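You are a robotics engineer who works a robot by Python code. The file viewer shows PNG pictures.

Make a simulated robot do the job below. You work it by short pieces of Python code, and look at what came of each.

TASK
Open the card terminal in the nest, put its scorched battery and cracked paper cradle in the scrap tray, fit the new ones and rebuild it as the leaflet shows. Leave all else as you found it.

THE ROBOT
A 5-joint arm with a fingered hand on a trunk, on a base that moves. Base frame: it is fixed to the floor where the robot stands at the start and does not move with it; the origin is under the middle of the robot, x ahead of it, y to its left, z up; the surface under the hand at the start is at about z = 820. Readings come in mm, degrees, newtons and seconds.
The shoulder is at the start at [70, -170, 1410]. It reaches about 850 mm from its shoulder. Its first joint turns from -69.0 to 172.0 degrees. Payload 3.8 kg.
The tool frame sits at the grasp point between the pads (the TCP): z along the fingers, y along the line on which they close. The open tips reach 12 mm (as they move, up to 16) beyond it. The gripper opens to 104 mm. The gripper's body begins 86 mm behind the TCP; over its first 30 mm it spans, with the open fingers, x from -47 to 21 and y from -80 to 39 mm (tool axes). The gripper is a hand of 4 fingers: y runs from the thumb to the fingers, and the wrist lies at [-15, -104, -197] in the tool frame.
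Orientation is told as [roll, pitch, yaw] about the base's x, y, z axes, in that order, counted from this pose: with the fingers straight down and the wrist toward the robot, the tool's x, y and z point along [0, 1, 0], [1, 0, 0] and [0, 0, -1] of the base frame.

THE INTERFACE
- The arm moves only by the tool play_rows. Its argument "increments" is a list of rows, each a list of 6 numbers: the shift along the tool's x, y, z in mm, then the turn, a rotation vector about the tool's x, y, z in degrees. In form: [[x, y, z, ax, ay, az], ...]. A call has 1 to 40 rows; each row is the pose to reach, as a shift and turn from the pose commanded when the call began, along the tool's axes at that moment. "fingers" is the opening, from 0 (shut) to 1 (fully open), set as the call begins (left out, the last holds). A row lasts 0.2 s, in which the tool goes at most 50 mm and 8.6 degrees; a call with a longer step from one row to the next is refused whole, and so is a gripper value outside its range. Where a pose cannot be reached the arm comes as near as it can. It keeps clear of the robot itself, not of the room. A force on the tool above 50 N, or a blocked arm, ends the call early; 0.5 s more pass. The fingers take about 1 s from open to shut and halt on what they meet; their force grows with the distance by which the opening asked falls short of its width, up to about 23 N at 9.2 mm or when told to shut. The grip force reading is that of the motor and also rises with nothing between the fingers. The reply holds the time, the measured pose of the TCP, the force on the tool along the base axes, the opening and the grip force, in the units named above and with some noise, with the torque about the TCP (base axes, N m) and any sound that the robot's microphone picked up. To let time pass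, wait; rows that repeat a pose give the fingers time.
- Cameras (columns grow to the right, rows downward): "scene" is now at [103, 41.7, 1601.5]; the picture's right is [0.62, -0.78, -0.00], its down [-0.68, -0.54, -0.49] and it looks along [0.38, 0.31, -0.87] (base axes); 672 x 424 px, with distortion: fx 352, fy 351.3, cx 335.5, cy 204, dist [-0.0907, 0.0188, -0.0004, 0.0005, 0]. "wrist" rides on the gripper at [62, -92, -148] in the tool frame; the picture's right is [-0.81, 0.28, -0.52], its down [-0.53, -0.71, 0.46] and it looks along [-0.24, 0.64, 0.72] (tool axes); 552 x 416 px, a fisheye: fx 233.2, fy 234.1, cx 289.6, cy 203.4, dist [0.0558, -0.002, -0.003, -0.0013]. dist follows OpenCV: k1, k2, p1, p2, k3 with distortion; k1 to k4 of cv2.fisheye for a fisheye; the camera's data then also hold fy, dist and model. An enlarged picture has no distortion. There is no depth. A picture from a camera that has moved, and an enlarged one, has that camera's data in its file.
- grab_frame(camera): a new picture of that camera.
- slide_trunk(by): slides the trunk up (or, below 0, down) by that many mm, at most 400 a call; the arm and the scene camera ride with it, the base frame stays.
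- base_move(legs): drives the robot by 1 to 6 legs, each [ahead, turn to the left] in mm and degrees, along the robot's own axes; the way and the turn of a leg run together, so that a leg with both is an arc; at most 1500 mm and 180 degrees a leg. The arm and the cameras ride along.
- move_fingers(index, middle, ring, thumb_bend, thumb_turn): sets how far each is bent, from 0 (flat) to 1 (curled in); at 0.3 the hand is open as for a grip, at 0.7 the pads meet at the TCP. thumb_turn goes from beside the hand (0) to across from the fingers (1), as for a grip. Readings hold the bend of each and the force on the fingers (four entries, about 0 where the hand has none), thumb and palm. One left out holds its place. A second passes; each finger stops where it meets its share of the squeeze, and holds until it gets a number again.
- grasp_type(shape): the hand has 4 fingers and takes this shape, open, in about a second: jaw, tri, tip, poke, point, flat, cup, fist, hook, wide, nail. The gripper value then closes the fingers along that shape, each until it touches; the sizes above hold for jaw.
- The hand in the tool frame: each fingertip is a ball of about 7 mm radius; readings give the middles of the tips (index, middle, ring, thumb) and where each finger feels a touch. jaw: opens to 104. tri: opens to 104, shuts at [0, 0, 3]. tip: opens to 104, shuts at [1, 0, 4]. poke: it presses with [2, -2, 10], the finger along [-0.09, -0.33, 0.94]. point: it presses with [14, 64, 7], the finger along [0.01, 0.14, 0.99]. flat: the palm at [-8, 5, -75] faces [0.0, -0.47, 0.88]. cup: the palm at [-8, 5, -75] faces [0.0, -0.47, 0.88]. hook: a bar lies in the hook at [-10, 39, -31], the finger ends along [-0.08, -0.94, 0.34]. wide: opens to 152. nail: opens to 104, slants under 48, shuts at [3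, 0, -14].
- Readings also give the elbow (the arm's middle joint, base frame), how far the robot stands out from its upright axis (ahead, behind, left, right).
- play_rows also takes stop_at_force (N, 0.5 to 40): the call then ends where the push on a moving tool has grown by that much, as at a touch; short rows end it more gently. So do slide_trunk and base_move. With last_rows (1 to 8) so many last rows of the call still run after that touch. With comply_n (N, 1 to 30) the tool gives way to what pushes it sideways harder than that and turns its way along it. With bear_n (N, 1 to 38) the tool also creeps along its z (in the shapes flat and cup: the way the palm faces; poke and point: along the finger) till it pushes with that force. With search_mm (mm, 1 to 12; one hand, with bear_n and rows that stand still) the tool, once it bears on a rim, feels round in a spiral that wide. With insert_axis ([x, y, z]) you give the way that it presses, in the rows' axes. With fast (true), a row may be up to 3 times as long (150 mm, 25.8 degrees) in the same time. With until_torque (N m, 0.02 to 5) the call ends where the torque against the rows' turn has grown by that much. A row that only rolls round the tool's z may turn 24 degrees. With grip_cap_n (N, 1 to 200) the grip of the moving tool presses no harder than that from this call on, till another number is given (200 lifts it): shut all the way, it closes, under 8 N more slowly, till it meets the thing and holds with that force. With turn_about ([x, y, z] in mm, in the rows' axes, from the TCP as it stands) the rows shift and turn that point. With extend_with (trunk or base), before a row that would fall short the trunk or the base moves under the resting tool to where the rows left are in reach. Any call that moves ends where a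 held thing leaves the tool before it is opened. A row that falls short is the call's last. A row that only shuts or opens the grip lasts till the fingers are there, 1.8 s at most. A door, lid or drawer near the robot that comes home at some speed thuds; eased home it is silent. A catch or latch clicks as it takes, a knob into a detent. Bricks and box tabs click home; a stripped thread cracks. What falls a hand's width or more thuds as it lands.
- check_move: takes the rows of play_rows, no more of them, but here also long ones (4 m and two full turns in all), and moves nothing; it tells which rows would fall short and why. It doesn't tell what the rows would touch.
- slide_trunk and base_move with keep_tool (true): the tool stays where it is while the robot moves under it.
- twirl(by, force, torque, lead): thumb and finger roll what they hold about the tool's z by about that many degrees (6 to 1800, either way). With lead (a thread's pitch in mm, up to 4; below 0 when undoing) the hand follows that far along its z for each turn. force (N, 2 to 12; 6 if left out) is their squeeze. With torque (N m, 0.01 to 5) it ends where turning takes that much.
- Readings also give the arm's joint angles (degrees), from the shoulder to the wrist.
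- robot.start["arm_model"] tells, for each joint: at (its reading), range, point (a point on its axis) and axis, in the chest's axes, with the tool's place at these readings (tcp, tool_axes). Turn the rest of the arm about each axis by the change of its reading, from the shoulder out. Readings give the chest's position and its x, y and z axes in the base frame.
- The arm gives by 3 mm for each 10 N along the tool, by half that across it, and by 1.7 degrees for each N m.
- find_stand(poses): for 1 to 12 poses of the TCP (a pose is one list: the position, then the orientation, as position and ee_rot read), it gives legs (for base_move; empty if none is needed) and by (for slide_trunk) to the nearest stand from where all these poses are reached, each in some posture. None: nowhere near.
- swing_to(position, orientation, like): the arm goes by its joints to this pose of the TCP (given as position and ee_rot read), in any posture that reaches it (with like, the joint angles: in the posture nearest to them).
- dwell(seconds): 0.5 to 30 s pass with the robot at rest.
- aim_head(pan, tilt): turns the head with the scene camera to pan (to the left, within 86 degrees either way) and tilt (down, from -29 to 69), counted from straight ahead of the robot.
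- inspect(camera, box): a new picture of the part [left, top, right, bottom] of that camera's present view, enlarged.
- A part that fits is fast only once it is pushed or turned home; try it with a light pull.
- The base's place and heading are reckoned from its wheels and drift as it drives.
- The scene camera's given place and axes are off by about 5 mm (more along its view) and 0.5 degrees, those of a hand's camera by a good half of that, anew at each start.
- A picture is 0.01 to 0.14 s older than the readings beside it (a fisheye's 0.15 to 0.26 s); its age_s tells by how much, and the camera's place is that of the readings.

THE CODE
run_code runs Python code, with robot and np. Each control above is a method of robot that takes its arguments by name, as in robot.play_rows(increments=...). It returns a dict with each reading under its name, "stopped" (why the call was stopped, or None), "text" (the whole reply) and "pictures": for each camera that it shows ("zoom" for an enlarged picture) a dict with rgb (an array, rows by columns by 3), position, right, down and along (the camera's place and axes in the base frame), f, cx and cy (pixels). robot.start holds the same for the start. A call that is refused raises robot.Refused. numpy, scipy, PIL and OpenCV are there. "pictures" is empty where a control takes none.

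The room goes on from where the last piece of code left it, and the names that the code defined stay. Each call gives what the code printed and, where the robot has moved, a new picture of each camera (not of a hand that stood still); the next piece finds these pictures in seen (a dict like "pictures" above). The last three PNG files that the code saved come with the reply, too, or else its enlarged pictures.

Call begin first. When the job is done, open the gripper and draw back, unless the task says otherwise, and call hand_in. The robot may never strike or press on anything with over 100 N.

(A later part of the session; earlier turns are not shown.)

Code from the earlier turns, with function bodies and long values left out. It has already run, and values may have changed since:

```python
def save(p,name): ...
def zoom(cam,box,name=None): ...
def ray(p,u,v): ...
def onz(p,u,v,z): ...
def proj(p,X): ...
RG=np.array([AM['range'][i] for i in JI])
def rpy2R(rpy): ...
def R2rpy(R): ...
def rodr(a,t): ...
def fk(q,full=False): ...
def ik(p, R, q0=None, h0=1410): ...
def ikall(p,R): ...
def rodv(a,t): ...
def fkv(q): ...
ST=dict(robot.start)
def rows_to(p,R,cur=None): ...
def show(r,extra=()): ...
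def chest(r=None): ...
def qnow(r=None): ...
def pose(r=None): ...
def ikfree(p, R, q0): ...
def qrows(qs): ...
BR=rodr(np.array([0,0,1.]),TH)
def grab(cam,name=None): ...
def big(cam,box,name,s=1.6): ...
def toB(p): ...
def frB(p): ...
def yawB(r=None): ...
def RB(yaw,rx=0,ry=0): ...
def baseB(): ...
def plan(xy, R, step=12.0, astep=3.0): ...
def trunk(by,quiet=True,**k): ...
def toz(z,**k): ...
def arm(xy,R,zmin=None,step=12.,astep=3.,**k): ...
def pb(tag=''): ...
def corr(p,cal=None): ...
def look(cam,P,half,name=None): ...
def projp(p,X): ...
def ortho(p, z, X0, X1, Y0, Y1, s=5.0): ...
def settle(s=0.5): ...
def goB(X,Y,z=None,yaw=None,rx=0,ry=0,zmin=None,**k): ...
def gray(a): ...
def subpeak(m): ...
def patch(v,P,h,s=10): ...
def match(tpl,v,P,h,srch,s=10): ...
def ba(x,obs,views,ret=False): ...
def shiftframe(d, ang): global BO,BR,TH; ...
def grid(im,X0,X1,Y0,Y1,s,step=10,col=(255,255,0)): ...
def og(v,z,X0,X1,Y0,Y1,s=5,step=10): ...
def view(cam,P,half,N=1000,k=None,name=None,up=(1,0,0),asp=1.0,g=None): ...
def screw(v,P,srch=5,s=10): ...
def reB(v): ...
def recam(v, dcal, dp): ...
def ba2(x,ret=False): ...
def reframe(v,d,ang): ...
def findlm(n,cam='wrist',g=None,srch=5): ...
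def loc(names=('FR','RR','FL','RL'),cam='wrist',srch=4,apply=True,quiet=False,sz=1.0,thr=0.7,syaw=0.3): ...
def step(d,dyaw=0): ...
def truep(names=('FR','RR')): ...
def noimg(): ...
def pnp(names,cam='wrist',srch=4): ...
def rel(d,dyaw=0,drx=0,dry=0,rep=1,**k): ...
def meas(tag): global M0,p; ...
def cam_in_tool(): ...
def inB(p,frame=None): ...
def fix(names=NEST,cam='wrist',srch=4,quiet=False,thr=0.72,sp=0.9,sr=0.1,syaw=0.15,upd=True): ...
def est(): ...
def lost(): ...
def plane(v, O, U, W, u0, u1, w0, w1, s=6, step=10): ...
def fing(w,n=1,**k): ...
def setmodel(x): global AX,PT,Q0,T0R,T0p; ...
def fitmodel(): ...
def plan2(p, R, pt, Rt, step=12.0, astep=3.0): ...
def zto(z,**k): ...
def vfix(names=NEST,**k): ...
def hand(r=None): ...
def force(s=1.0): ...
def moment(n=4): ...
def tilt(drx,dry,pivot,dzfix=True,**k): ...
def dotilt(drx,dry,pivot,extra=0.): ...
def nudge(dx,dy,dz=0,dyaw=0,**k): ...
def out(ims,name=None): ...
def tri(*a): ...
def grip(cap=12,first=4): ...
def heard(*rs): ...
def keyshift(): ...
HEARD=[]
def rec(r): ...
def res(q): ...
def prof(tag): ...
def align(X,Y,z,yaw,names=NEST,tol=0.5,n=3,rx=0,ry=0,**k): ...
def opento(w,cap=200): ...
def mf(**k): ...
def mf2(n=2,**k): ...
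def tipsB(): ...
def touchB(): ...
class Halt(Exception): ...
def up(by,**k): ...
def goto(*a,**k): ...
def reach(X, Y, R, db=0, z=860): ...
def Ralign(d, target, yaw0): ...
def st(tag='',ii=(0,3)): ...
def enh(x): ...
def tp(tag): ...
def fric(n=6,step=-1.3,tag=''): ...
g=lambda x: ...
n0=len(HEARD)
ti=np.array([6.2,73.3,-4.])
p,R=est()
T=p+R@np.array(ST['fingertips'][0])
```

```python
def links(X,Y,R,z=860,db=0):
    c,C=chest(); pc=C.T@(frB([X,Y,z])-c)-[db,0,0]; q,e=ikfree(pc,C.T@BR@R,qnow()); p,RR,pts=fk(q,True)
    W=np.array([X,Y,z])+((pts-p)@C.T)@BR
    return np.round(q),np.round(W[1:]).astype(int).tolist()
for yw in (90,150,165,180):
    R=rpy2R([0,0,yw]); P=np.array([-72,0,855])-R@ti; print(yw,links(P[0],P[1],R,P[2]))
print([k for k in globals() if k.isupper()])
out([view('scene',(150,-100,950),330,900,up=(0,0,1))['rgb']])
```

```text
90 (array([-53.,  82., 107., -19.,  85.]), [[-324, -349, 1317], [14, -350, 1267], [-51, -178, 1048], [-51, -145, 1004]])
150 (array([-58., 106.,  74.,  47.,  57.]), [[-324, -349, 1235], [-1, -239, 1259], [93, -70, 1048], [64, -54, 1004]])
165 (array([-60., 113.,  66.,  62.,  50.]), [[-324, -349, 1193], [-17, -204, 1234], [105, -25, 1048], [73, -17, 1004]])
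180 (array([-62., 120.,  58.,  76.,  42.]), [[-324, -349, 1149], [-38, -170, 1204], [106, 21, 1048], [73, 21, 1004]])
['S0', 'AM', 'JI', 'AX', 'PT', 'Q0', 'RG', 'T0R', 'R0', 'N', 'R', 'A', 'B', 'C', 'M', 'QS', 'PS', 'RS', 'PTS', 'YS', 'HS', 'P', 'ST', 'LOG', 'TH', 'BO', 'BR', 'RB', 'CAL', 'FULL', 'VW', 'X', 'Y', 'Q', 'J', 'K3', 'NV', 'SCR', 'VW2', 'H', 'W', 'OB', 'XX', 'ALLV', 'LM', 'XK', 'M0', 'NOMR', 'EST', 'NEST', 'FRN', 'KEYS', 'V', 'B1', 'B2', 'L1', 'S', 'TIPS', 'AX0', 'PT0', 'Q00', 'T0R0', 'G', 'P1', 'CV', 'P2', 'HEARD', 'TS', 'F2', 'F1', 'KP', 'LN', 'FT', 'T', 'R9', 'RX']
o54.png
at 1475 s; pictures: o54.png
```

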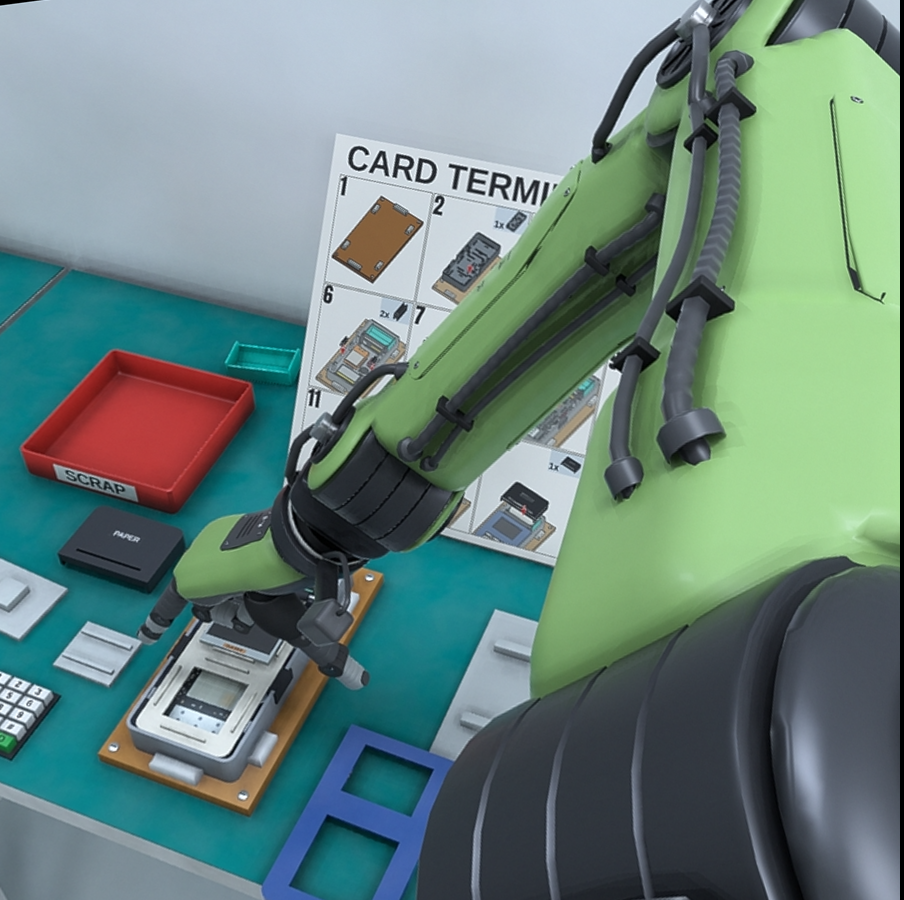

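```python
zto(915); rec(robot.grasp_type(shape='point')); settle(); print(ST['fingertips'],ST['bend'])
rec(robot.play_rows(increments=[[0]*6],grip_cap_n=8))
mf(index=0.2); settle(); print(ST['fingertips'],ST['bend'])
ti=np.array(ST['fingertips'][0]); R9=rpy2R([0,0,180]); P=np.array([-66,0,855])-R9@ti; print(P)
goto(P[0],P[1],915,180,zmin=905)
print(ST['position'],est())
x=vfix(srch=6,sp=2,syaw=0.5)
print(tipsB())
out([view('wrist',(-60,0,860),70,800)['rgb'],view('scene',(-30,0,900),110,800,up=(0,0,1))['rgb']])
```

```text
[[13.5, 62.3, 0.7], [-9.2, -7.1, -56.7], [-25.1, -9.6, -62.9], [19.0, 31.2, -26.9]] [0.29, 1.0, 1.0, 0.99, 0.87]
[[7.1, 62.3, 0.9], [-9.2, -7.1, -56.7], [-25.1, -9.6, -62.9], [19.0, 31.2, -26.9]] [0.3, 1.0, 1.0, 0.98, 0.87]
[ -3.7   7.1 855.9]
[521.8, 195.8, 912.8] (array([ -3.7,   7.1, 915. ]), array([[-0., -1.,  0.],
       [-1.,  0.,  0.],
       [ 0.,  0., -1.]]))
fix ['FR', 'RR', 'RL'] err 0.01 d [-0.85 -0.94 -1.73 -0.   -0.03  0.08] TCP [ -4.16   7.6  913.7 ] rpy [  -0.14   -0.05 -179.78]
[[-66.43   0.26 912.84]
 [  2.95  16.68 970.42]
 [  5.4   32.58 976.66]
 [-35.26 -11.59 940.58]]
o55.png
at 1489 s; pictures: scene, wrist, o55.png
```

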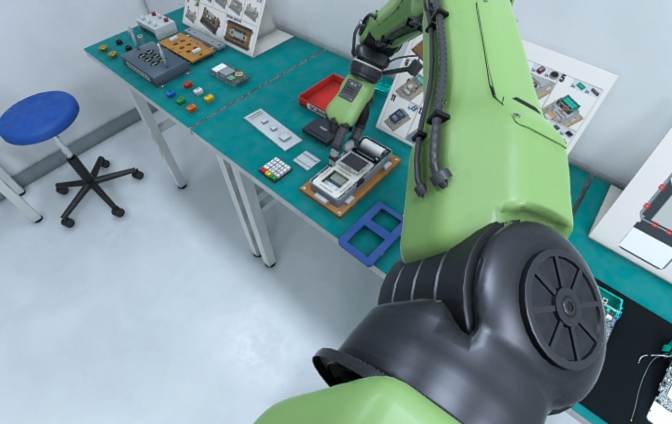

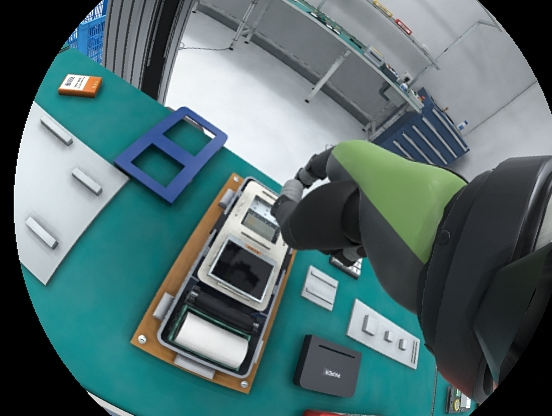

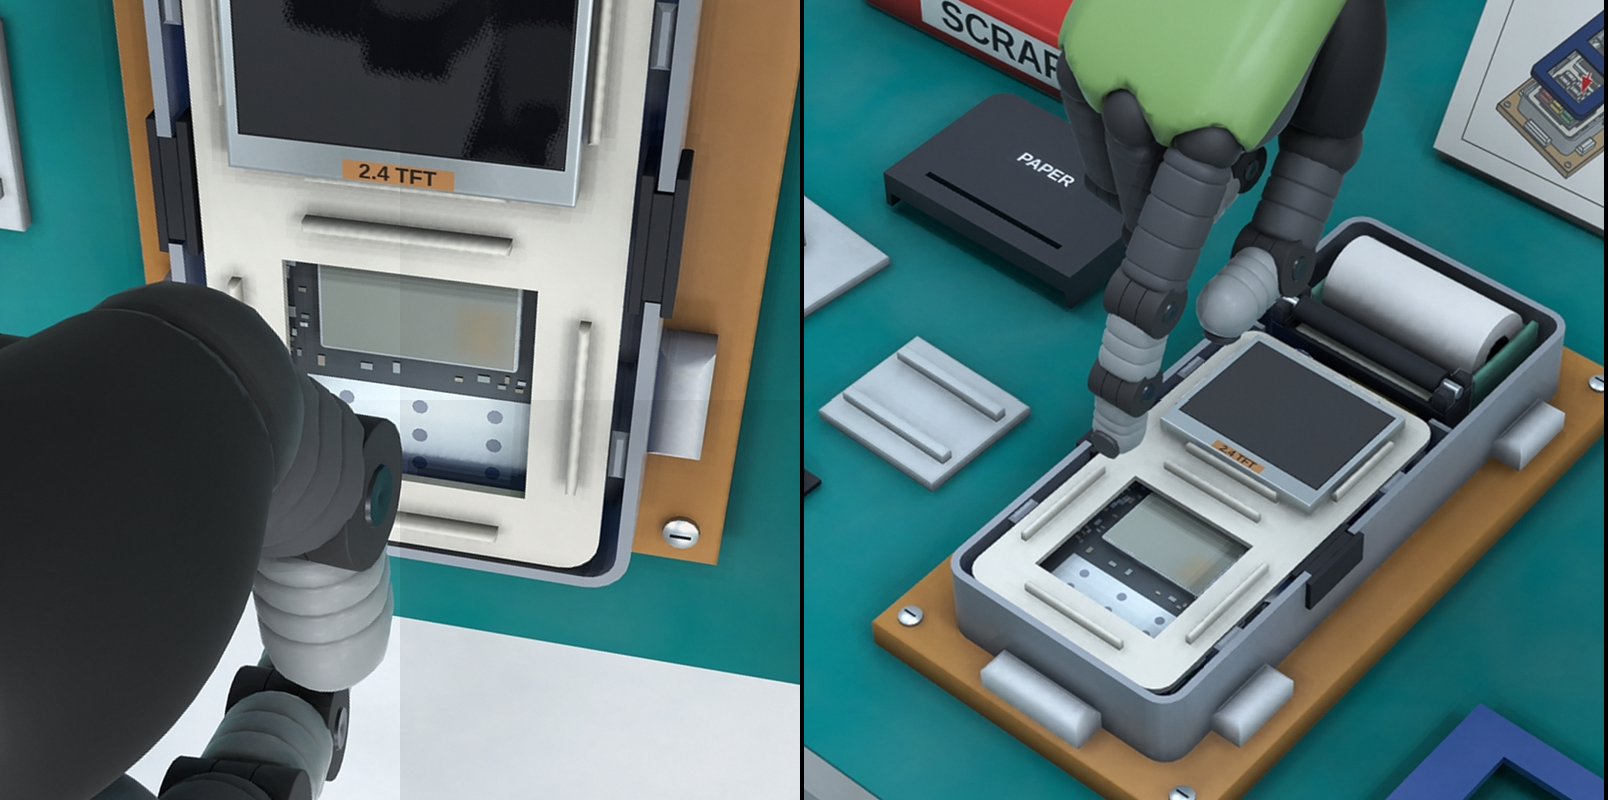

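```python
v180=view('wrist',(-62,0,850),40,900)
rec(robot.play_rows(increments=[[0]*6],grip_cap_n=200))
mf(index=0.2); settle(); print(ST['fingertips'][0],ST['bend'])
mf(index=0.17); settle(); print(ST['fingertips'][0],ST['bend'])
T=tipsB()[0]
vs=view('scene',T+[8,0,10],30,800,up=(0,0,1))
out([og(v180,848,-92,-35,-32,32,11,5),vs['rgb']])
```

```text
[7.8, 70.0, -1.9] [0.21, 1.0, 1.0, 0.98, 0.87]
[7.9, 77.0, -6.4] [0.16, 1.0, 1.0, 0.98, 0.87]
o56.png
at 1493 s; pictures: scene, wrist, o56.png
```

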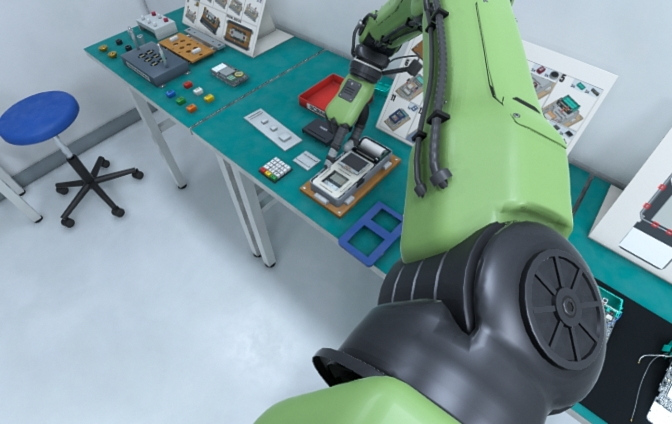

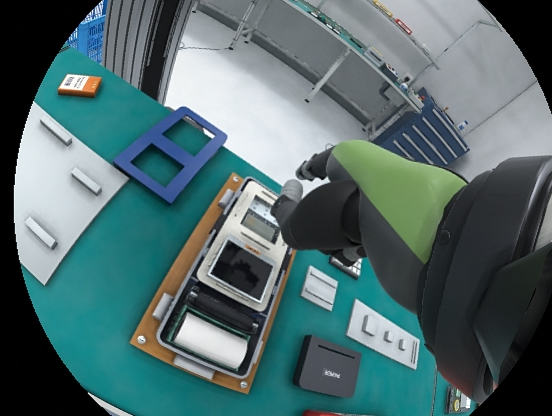

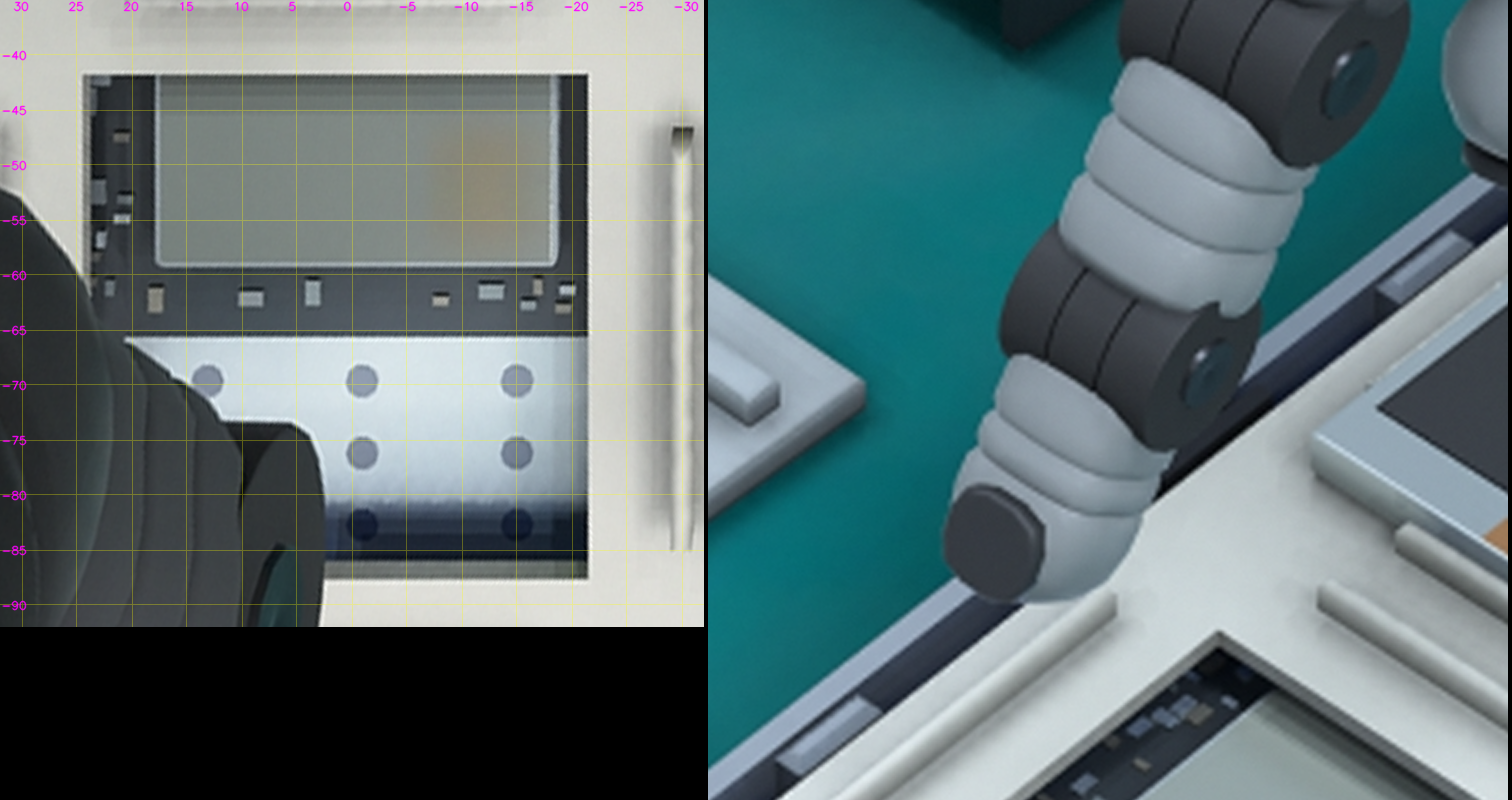

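```python
mf(index=0.2); settle(); 
ti=np.array([7.3,72.3,-3.6]); print(ST['fingertips'][0])
R9=rpy2R([0,0,180]); P=np.array([-68.5,0,854.7])-R9@ti; print(P)
goto(P[0],P[1],None,180,zmin=900); zto(872); align(P[0],P[1],870,180)
zto(P[2]+2,stop_at_force=2); vfix(); zto(P[2]); st(ii=(0,)); n0=len(HEARD)
for i in range(12):
    z0=P[2]; nudge(-1.5 if i<2 else -0.8,0); zto(z0); f=st('x%.1f z%.1f'%tuple(est()[0][[0,2]]),ii=(0,))
    if f[0]>1.8 or len(HEARD)>n0: break
vfix(); tp('')
out([view('wrist',(-70,0,854),45,800)['rgb'],view('scene',(-70,0,855),45,800,up=(0,0,1))['rgb']])
```

```text
[8.1, 73.7, -4.5]
[  3.8   7.3 851.1]
aligned [  4.26   6.97 869.95] [  0.26   0.05 179.75] tries 3
fix ['FR', 'RR'] err 0.02 d [-0.84  0.22 -1.56  0.01 -0.02  0.03] TCP [  4.48   7.01 853.38] rpy [  0.27   0.33 179.71]
 [-0.23  0.16 -0.12] [0.1] [-69.28  -0.7  855.21] [None]
x3.0 z851.1 [-0.04  0.22 -0.47] [0.0] [-70.78  -0.7  855.21] [None]
x1.5 z851.1 [-0.42 -0.18  0.14] [0.0] [-72.28  -0.7  855.21] [None]
x0.7 z851.1 [-0.13 -0.19  0.02] [0.0] [-73.08  -0.7  855.21] [None]
x-0.1 z851.1 [-0.01  0.03  0.  ] [0.0] [-73.88  -0.7  855.21] [None]
x-0.9 z851.1 [ 2.63  0.69 -0.81] [3.1] [-73.88  -0.5  855.22] [array([-81.8,   3.4, 852.1])]
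fix ['FR', 'RR'] err 0.01 d [ 0.05 -0.24  0.05 -0.01  0.    0.07] TCP [ -0.32   8.36 851.47] rpy [   0.17    0.2  -179.91]
 w 34.0 bend [0.2, 1.0, 1.0, 0.98, 0.87] I [7.9, 72.9, -4.5] T [19.0, 31.2, -26.9]
o57.png
at 1515 s; pictures: scene, wrist, o57.png
```

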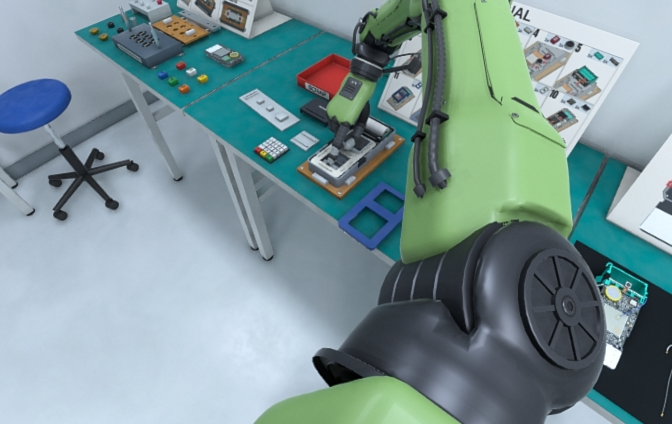

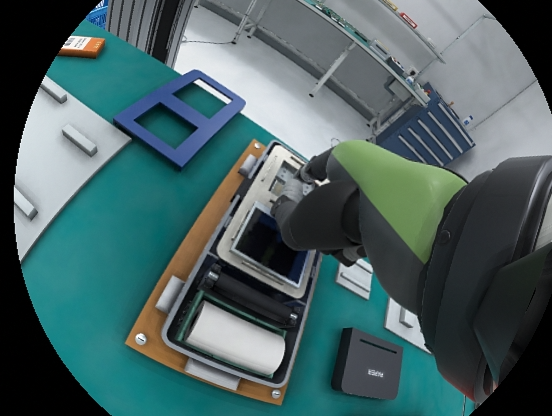

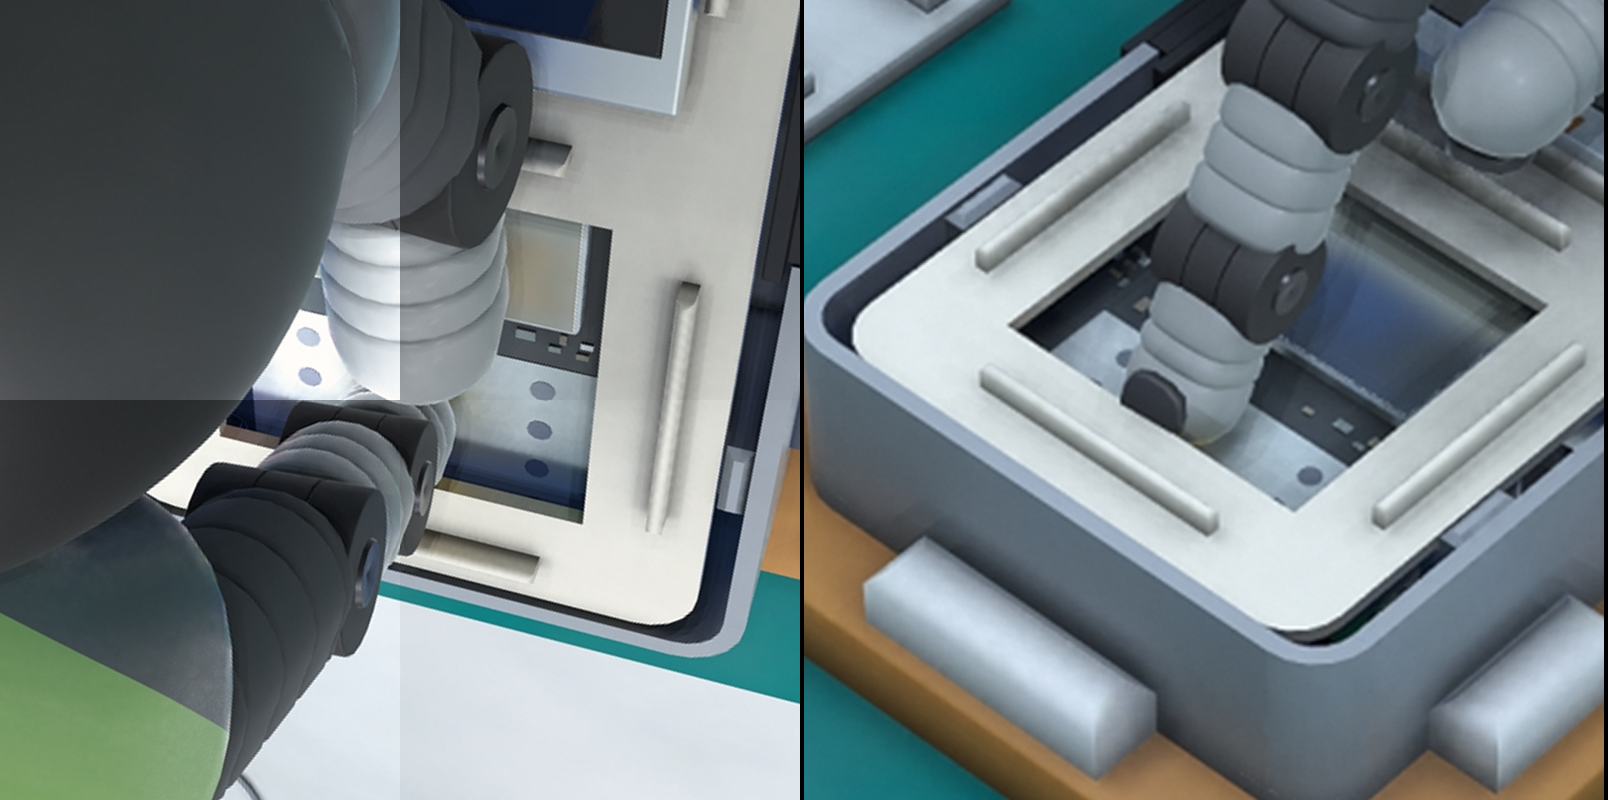

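```python
nudge(1.0,0); zto(850.4); st('lower',ii=(0,)); n0=len(HEARD)
for i in range(4):
    nudge(-0.5,0); zto(850.4); f=st('x%.1f z%.1f'%tuple(est()[0][[0,2]]),ii=(0,))
    if f[0]>2.6: break
for i in range(8):
    up(0.7); f=st('up%d'%i,ii=(0,))
    if f[0]<0.7: break
vfix(); tp('')
out([view('wrist',(-70,0,854),45,800)['rgb'],view('scene',(-70,0,855),45,800,up=(0,0,1))['rgb']])
```

```text
lower [ 0.48 -0.42  0.55] [0.4] [-70.22   1.05 852.98] [array([-69.5,   2. , 846.2])]
x0.2 z850.4 [ 3.38  0.19 -0.41] [3.4] [-73.42  -0.15 853.67] [array([-80.8,   4.2, 853.9])]
up0 [ 2.86 -0.62 -1.28] [3.2] [-73.42  -0.15 854.37] [array([-79.9,   3.9, 854.4])]
up1 [ 2.77 -0.58 -2.42] [2.9] [-73.42  -0.15 855.07] [array([-79.5,   4.4, 854.4])]
up2 [ 2.36 -1.04 -2.1 ] [3.2] [-73.42  -0.15 855.77] [array([-80. ,   4.8, 855.8])]
up3 [ 2.58  0.88 -1.64] [2.8] [-73.42  -0.15 856.47] [array([-80. ,   3.6, 855.4])]
up4 [ 2.18  0.17 -1.71] [3.0] [-73.42  -0.15 857.17] [array([-81. ,   3.9, 855.1])]
up5 [ 2.93 -0.25 -1.15] [3.0] [-72.62   0.25 857.88] [array([-80.9,   4.8, 855.6])]
up6 [0.29 0.2  0.15] [0.0] [-73.53   1.05 859.17] [None]
fix ['FR', 'RR'] err 0.01 d [0.15 1.44 0.34 0.05 0.01 0.05] TCP [ -0.71   7.95 855.51] rpy [   0.19    0.19 -179.81]
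 w 32.9 bend [0.21, 1.0, 1.0, 0.98, 0.87] I [8.7, 71.0, -3.0] T [19.0, 31.2, -26.9]
o58.png
at 1529 s; pictures: scene, wrist, o58.png
```

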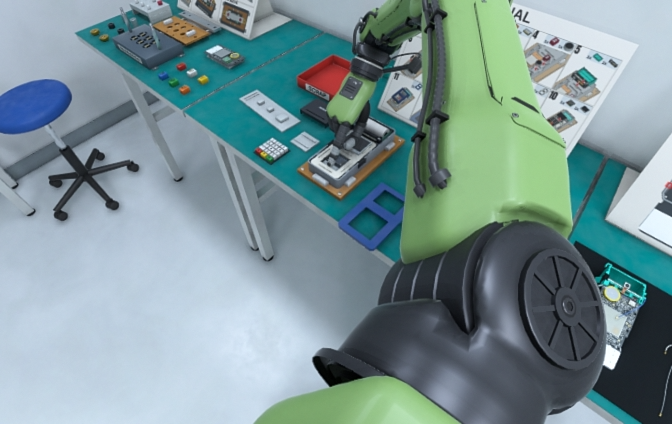

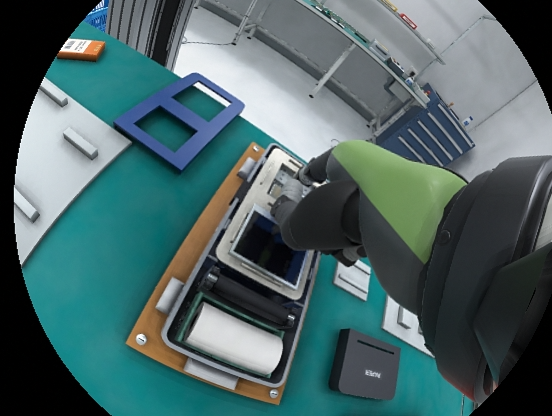

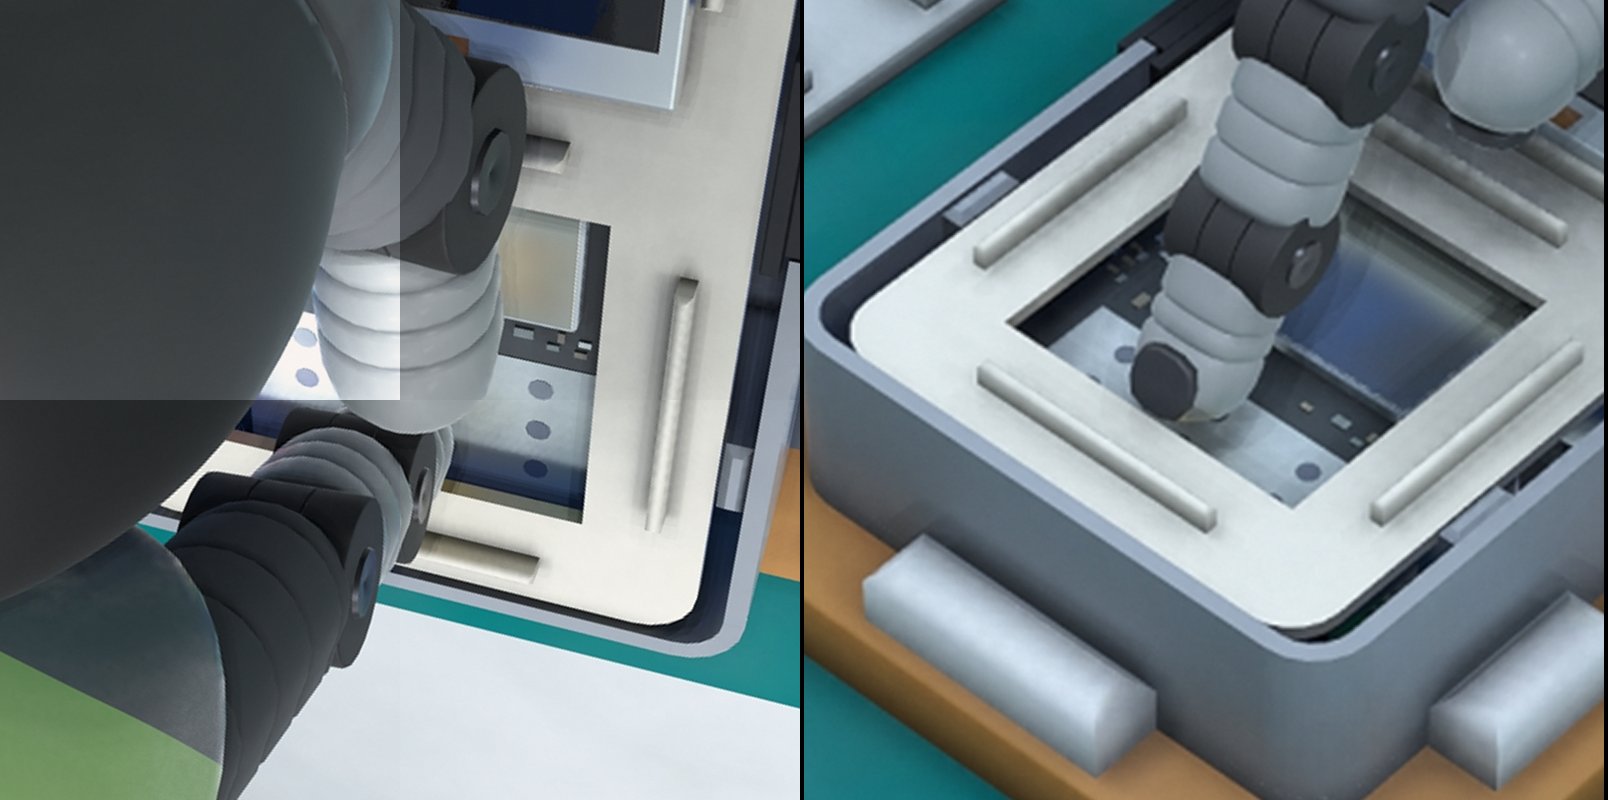

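```python
nudge(2.5,0); zto(851.0); vfix(quiet=True); zto(850.8); st('lower',ii=(0,)); n0=len(HEARD)
for i in range(10):
    nudge(-0.6,0); zto(850.8); f=st('x%.1f z%.1f'%tuple(est()[0][[0,2]]),ii=(0,)); print('     ',ST['fingertips'][0])
    if f[0]>5 or len(HEARD)>n0: break
for i in range(5):
    if len(HEARD)>n0: break
    up(0.6); f=st('up%d'%i,ii=(0,))
    if f[0]<4.3 and len(HEARD)==n0: nudge(-0.4,0); f=st('  more',ii=(0,))
    if f[0]<1: break
vfix(); tp('')
out([view('wrist',(-70,0,854),45,800)['rgb'],view('scene',(-70,0,855),45,800,up=(0,0,1))['rgb']])
```

```text
lower [-0.11 -0.17 -0.03] [0.1] [-70.37  -0.25 854.33] [None]
x1.0 z850.8 [0.22 0.21 0.11] [0.0] [-70.97  -0.25 854.33] [None]
      [8.0, 72.0, -3.6]
x0.4 z850.8 [-0.27 -0.16 -0.24] [0.1] [-71.57  -0.25 854.33] [None]
      [8.0, 72.0, -3.6]
x-0.2 z850.8 [ 0.02 -0.2   0.31] [0.0] [-72.17  -0.25 854.33] [None]
      [8.0, 72.0, -3.6]
x-0.8 z850.8 [ 0.33 -0.09  0.04] [0.0] [-72.77  -0.25 854.33] [None]
      [8.0, 72.0, -3.6]
x-1.4 z850.8 [-0.07  0.07  0.31] [0.9] [-71.67  -0.55 854.43] [array([-80. ,   3.1, 851.3])]
      [8.3, 70.3, -3.7]
x-2.0 z850.8 [ 3.52  0.39 -0.26] [4.0] [-74.67   0.25 854.83] [array([-81.2,   4.9, 853.9])]
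      [7.5, 72.7, -4.1]
x-2.6 z850.8 [ 3.91  0.26 -0.35] [3.9] [-74.17  -0.25 854.83] [array([-81.7,   4. , 853.3])]
      [8.0, 71.6, -4.1]
x-3.2 z850.8 [4.17 0.48 0.68] [3.9] [-74.57  -0.05 853.13] [array([-81.4,   4.3, 852.7])]
      [7.8, 71.4, -2.4]
x-3.8 z850.8 [ 5.14 -0.06  0.63] [3.5] [-74.07   0.65 853.33] [array([-79.9,   3.5, 852.8])]
      [7.1, 70.3, -2.6]
up0 [ 2.98  0.16 -0.57] [3.0] [-73.47  -0.55 853.53] [array([-79.9,   2.6, 853.5])]
  more [ 2.48 -0.53 -0.37] [3.2] [-74.47   0.45 852.71] [array([-79.7,   2.9, 852.6])]
up1 [ 2.52 -0.03 -0.25] [3.2] [-74.27  -0.25 853.01] [array([-79.8,   2.2, 853.7])]
  more [ 3.61  0.57 -0.34] [4.1] [-73.47   1.35 852.99] [array([-81.1,   3.9, 853.1])]
up2 [ 2.95  0.31 -0.28] [2.9] [-73.17   0.26 854.39] [array([-79.8,   2.6, 853.2])]
  more [ 1.79 -0.13 -0.5 ] [2.3] [-74.67  -0.35 853.17] [array([-78.8,   2.3, 851.5])]
up3 [ 1.34 -0.72 -0.45] [1.9] [-73.77   0.95 854.27] [array([-79.4,   4.1, 852.5])]
  more [3.43 0.59 0.79] [4.7] [-73.37   0.66 853.35] [array([-80.1,   2.5, 852.6])]
up4 [ 4.85 -0.47 -0.32] [1.6] [-72.77   0.56 854.45] [array([-80.4,   1.8, 853.7])]
fix ['FR', 'RR'] err 0.01 d [-0.49  0.01  0.18  0.    0.03  0.13] TCP [ -6.05   7.26 852.54] rpy [   0.2    -0.27 -179.79]
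 w 31.1 bend [0.24, 1.0, 1.0, 0.98, 0.87] I [7.2, 66.5, -1.0] T [19.0, 31.2, -26.9]
o59.png
at 1560 s; pictures: scene, wrist, o59.png
```

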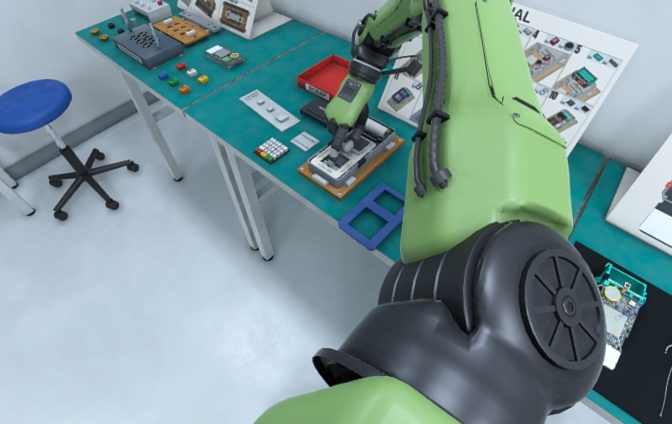

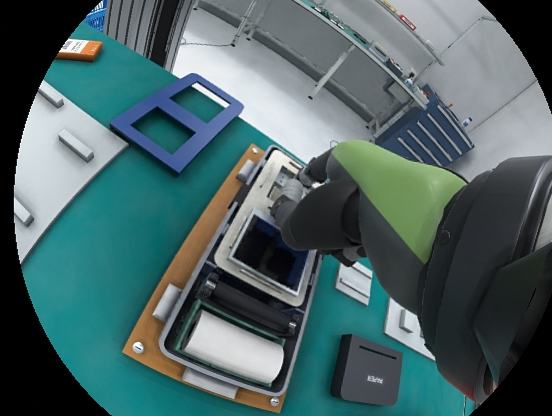

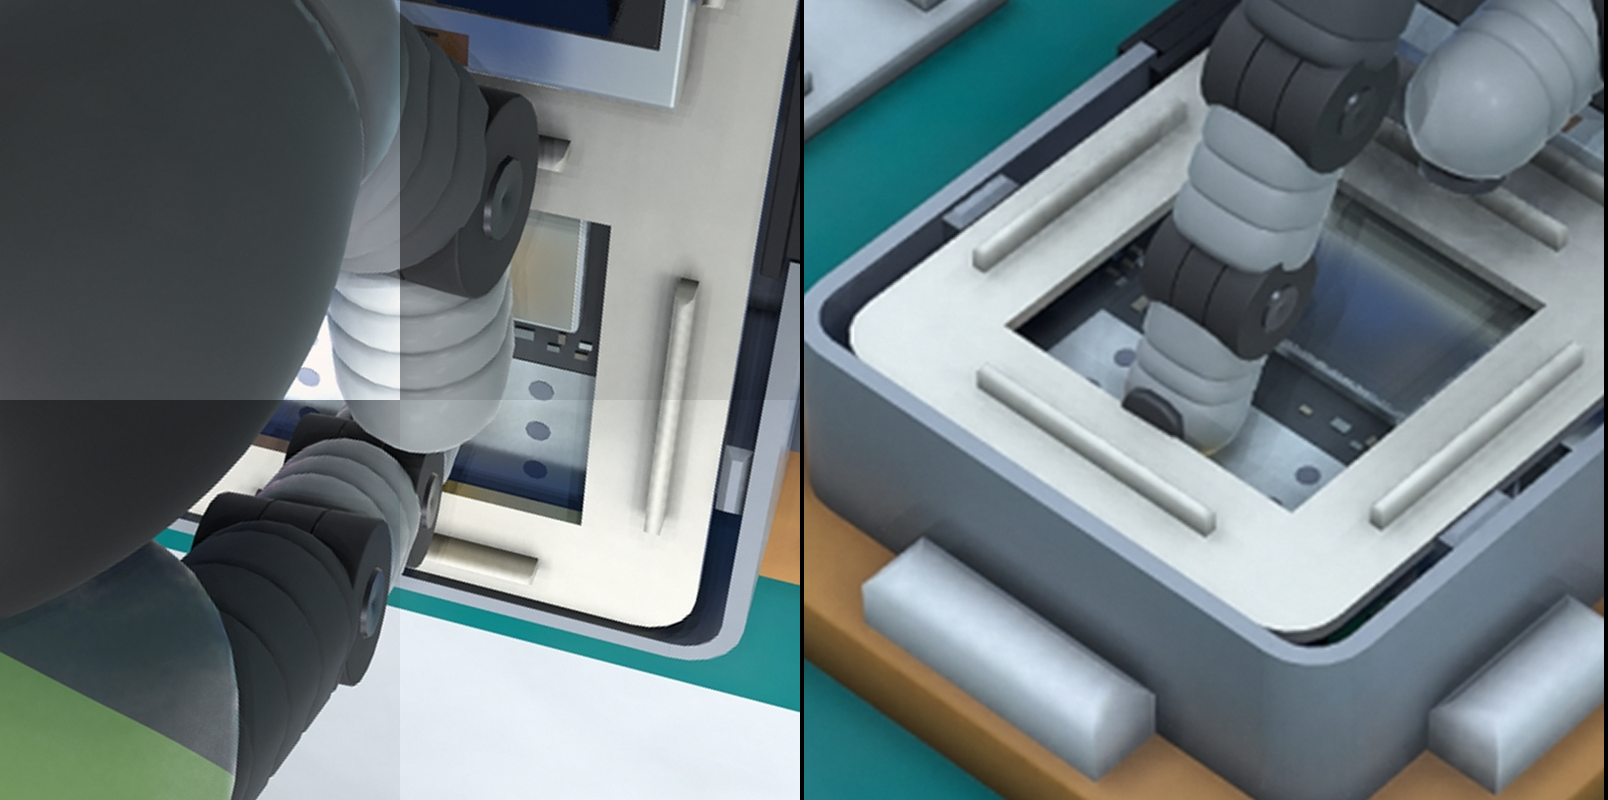

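```python
nudge(8,0); lost(); zto(880); mf(index=0.2,middle=0.2); settle(); mf(index=0.2,middle=0.2); settle(); print(ST['fingertips'],ST['bend'])
ti=np.mean(ST['fingertips'][:2],0)
R9=rpy2R([0,0,180]); P=np.array([-68.5,0,855.2])-R9@ti; print(P)
align(P[0],P[1],870,180); print(tipsB())
out([view('wrist',(-70,0,864),45,800)['rgb'],view('scene',(-70,0,865),45,800,up=(0,0,1))['rgb']])
```

```text
[[7.0, 73.1, -4.2], [-9.8, 55.3, -2.5], [-25.1, -9.6, -62.9], [19.0, 31.2, -26.9]] [0.2, 0.34, 1.0, 0.98, 0.87]
[ -4.3   -1.4  851.85]
aligned [ -3.69  -1.94 869.48] [   0.1     0.22 -179.91] tries 3
[[-76.8   -9.04 873.41]
 [-79.61   9.45 868.87]
 [  5.63  23.29 932.37]
 [-34.77 -19.84 896.79]]
o60.png
at 1572 s; pictures: scene, wrist, o60.png
```

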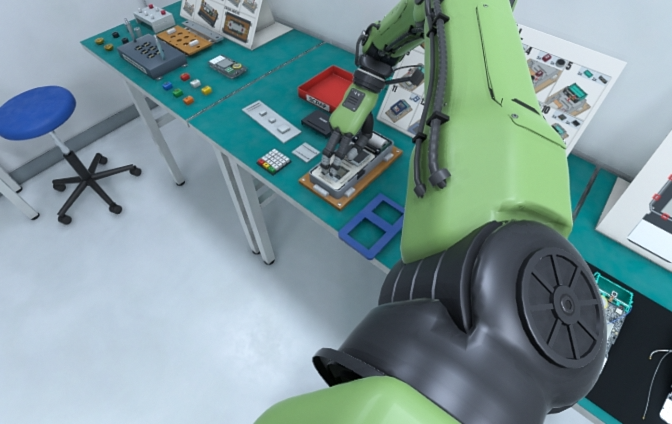

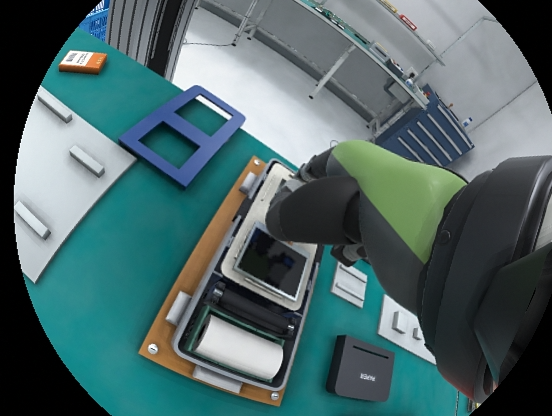

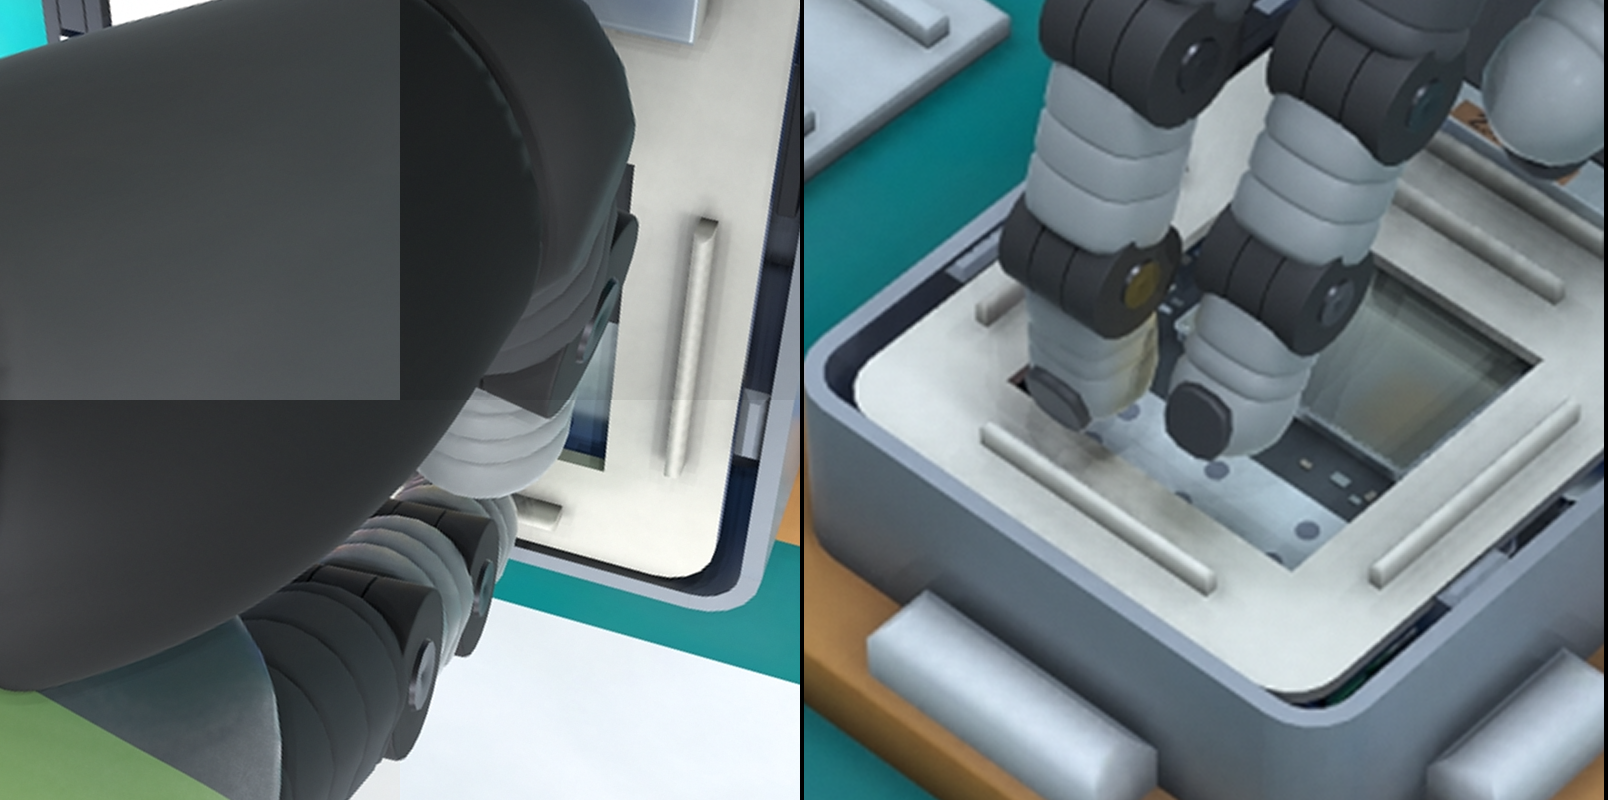

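```python
zto(882); settle(); ft=np.array(ST['fingertips']); print(ft)
d=ft[1]-ft[0]; R9=Ralign(d,[0,1,0],180); e=R2rpy(R9); print(e,R9@d,R9@[0,0.45,0.89])
ti=ft[:2].mean(0); P=np.array([-68,0,855.2])-R9@ti; print(P,links(P[0],P[1],R9,P[2]))
align(P[0],P[1],P[2]+22,e[2],rx=e[0],ry=e[1]); print(tipsB())
zto(P[2]+2,stop_at_force=2); vfix(); zto(P[2]); st(ii=(0,1)); print(tipsB())
out([view('wrist',(-70,0,854),45,800)['rgb'],view('scene',(-70,0,855),45,800,up=(0,0,1))['rgb']])
```

```text
[[  7.   73.1  -4.2]
 [-11.5  75.9   0.3]
 [-25.1  -9.6 -62.9]
 [ 17.4  31.2 -27.2]]
[-13.38  -2.01 171.63] [-0.   19.24  0.  ] [-0.44  0.27 -0.85]
[  5.32 -12.55 850.18] (array([-56., 106.,  69.,  58.,  34.]), [[-325, -349, 1205], [-3, -237, 1234], [111, -59, 1041], [78, -45, 1000]])
aligned [  5.68 -12.32 872.38] [-13.26  -1.86 171.55] tries 3
[[-67.66  -9.29 877.22]
 [-67.63   9.95 877.18]
 [ 18.78  -4.16 939.01]
 [-27.71 -30.98 894.89]]
fix ['RR', 'RL'] err 0.02 d [-0.58  0.15 -1.24 -0.05  0.02 -0.03] TCP [  5.9  -12.74 851.93] rpy [-13.16  -1.86 171.56]
 [-0.01 -0.06  0.16] [0.0, 0.0] [-67.43  -9.72 855.05 -67.41   9.53 854.97] [None, None]
[[-67.43  -9.72 855.05]
 [-67.41   9.53 854.97]
 [ 19.03  -4.45 916.79]
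 [-27.07 -32.06 872.77]]
o61.png
at 1584 s; pictures: scene, wrist, o61.png
```

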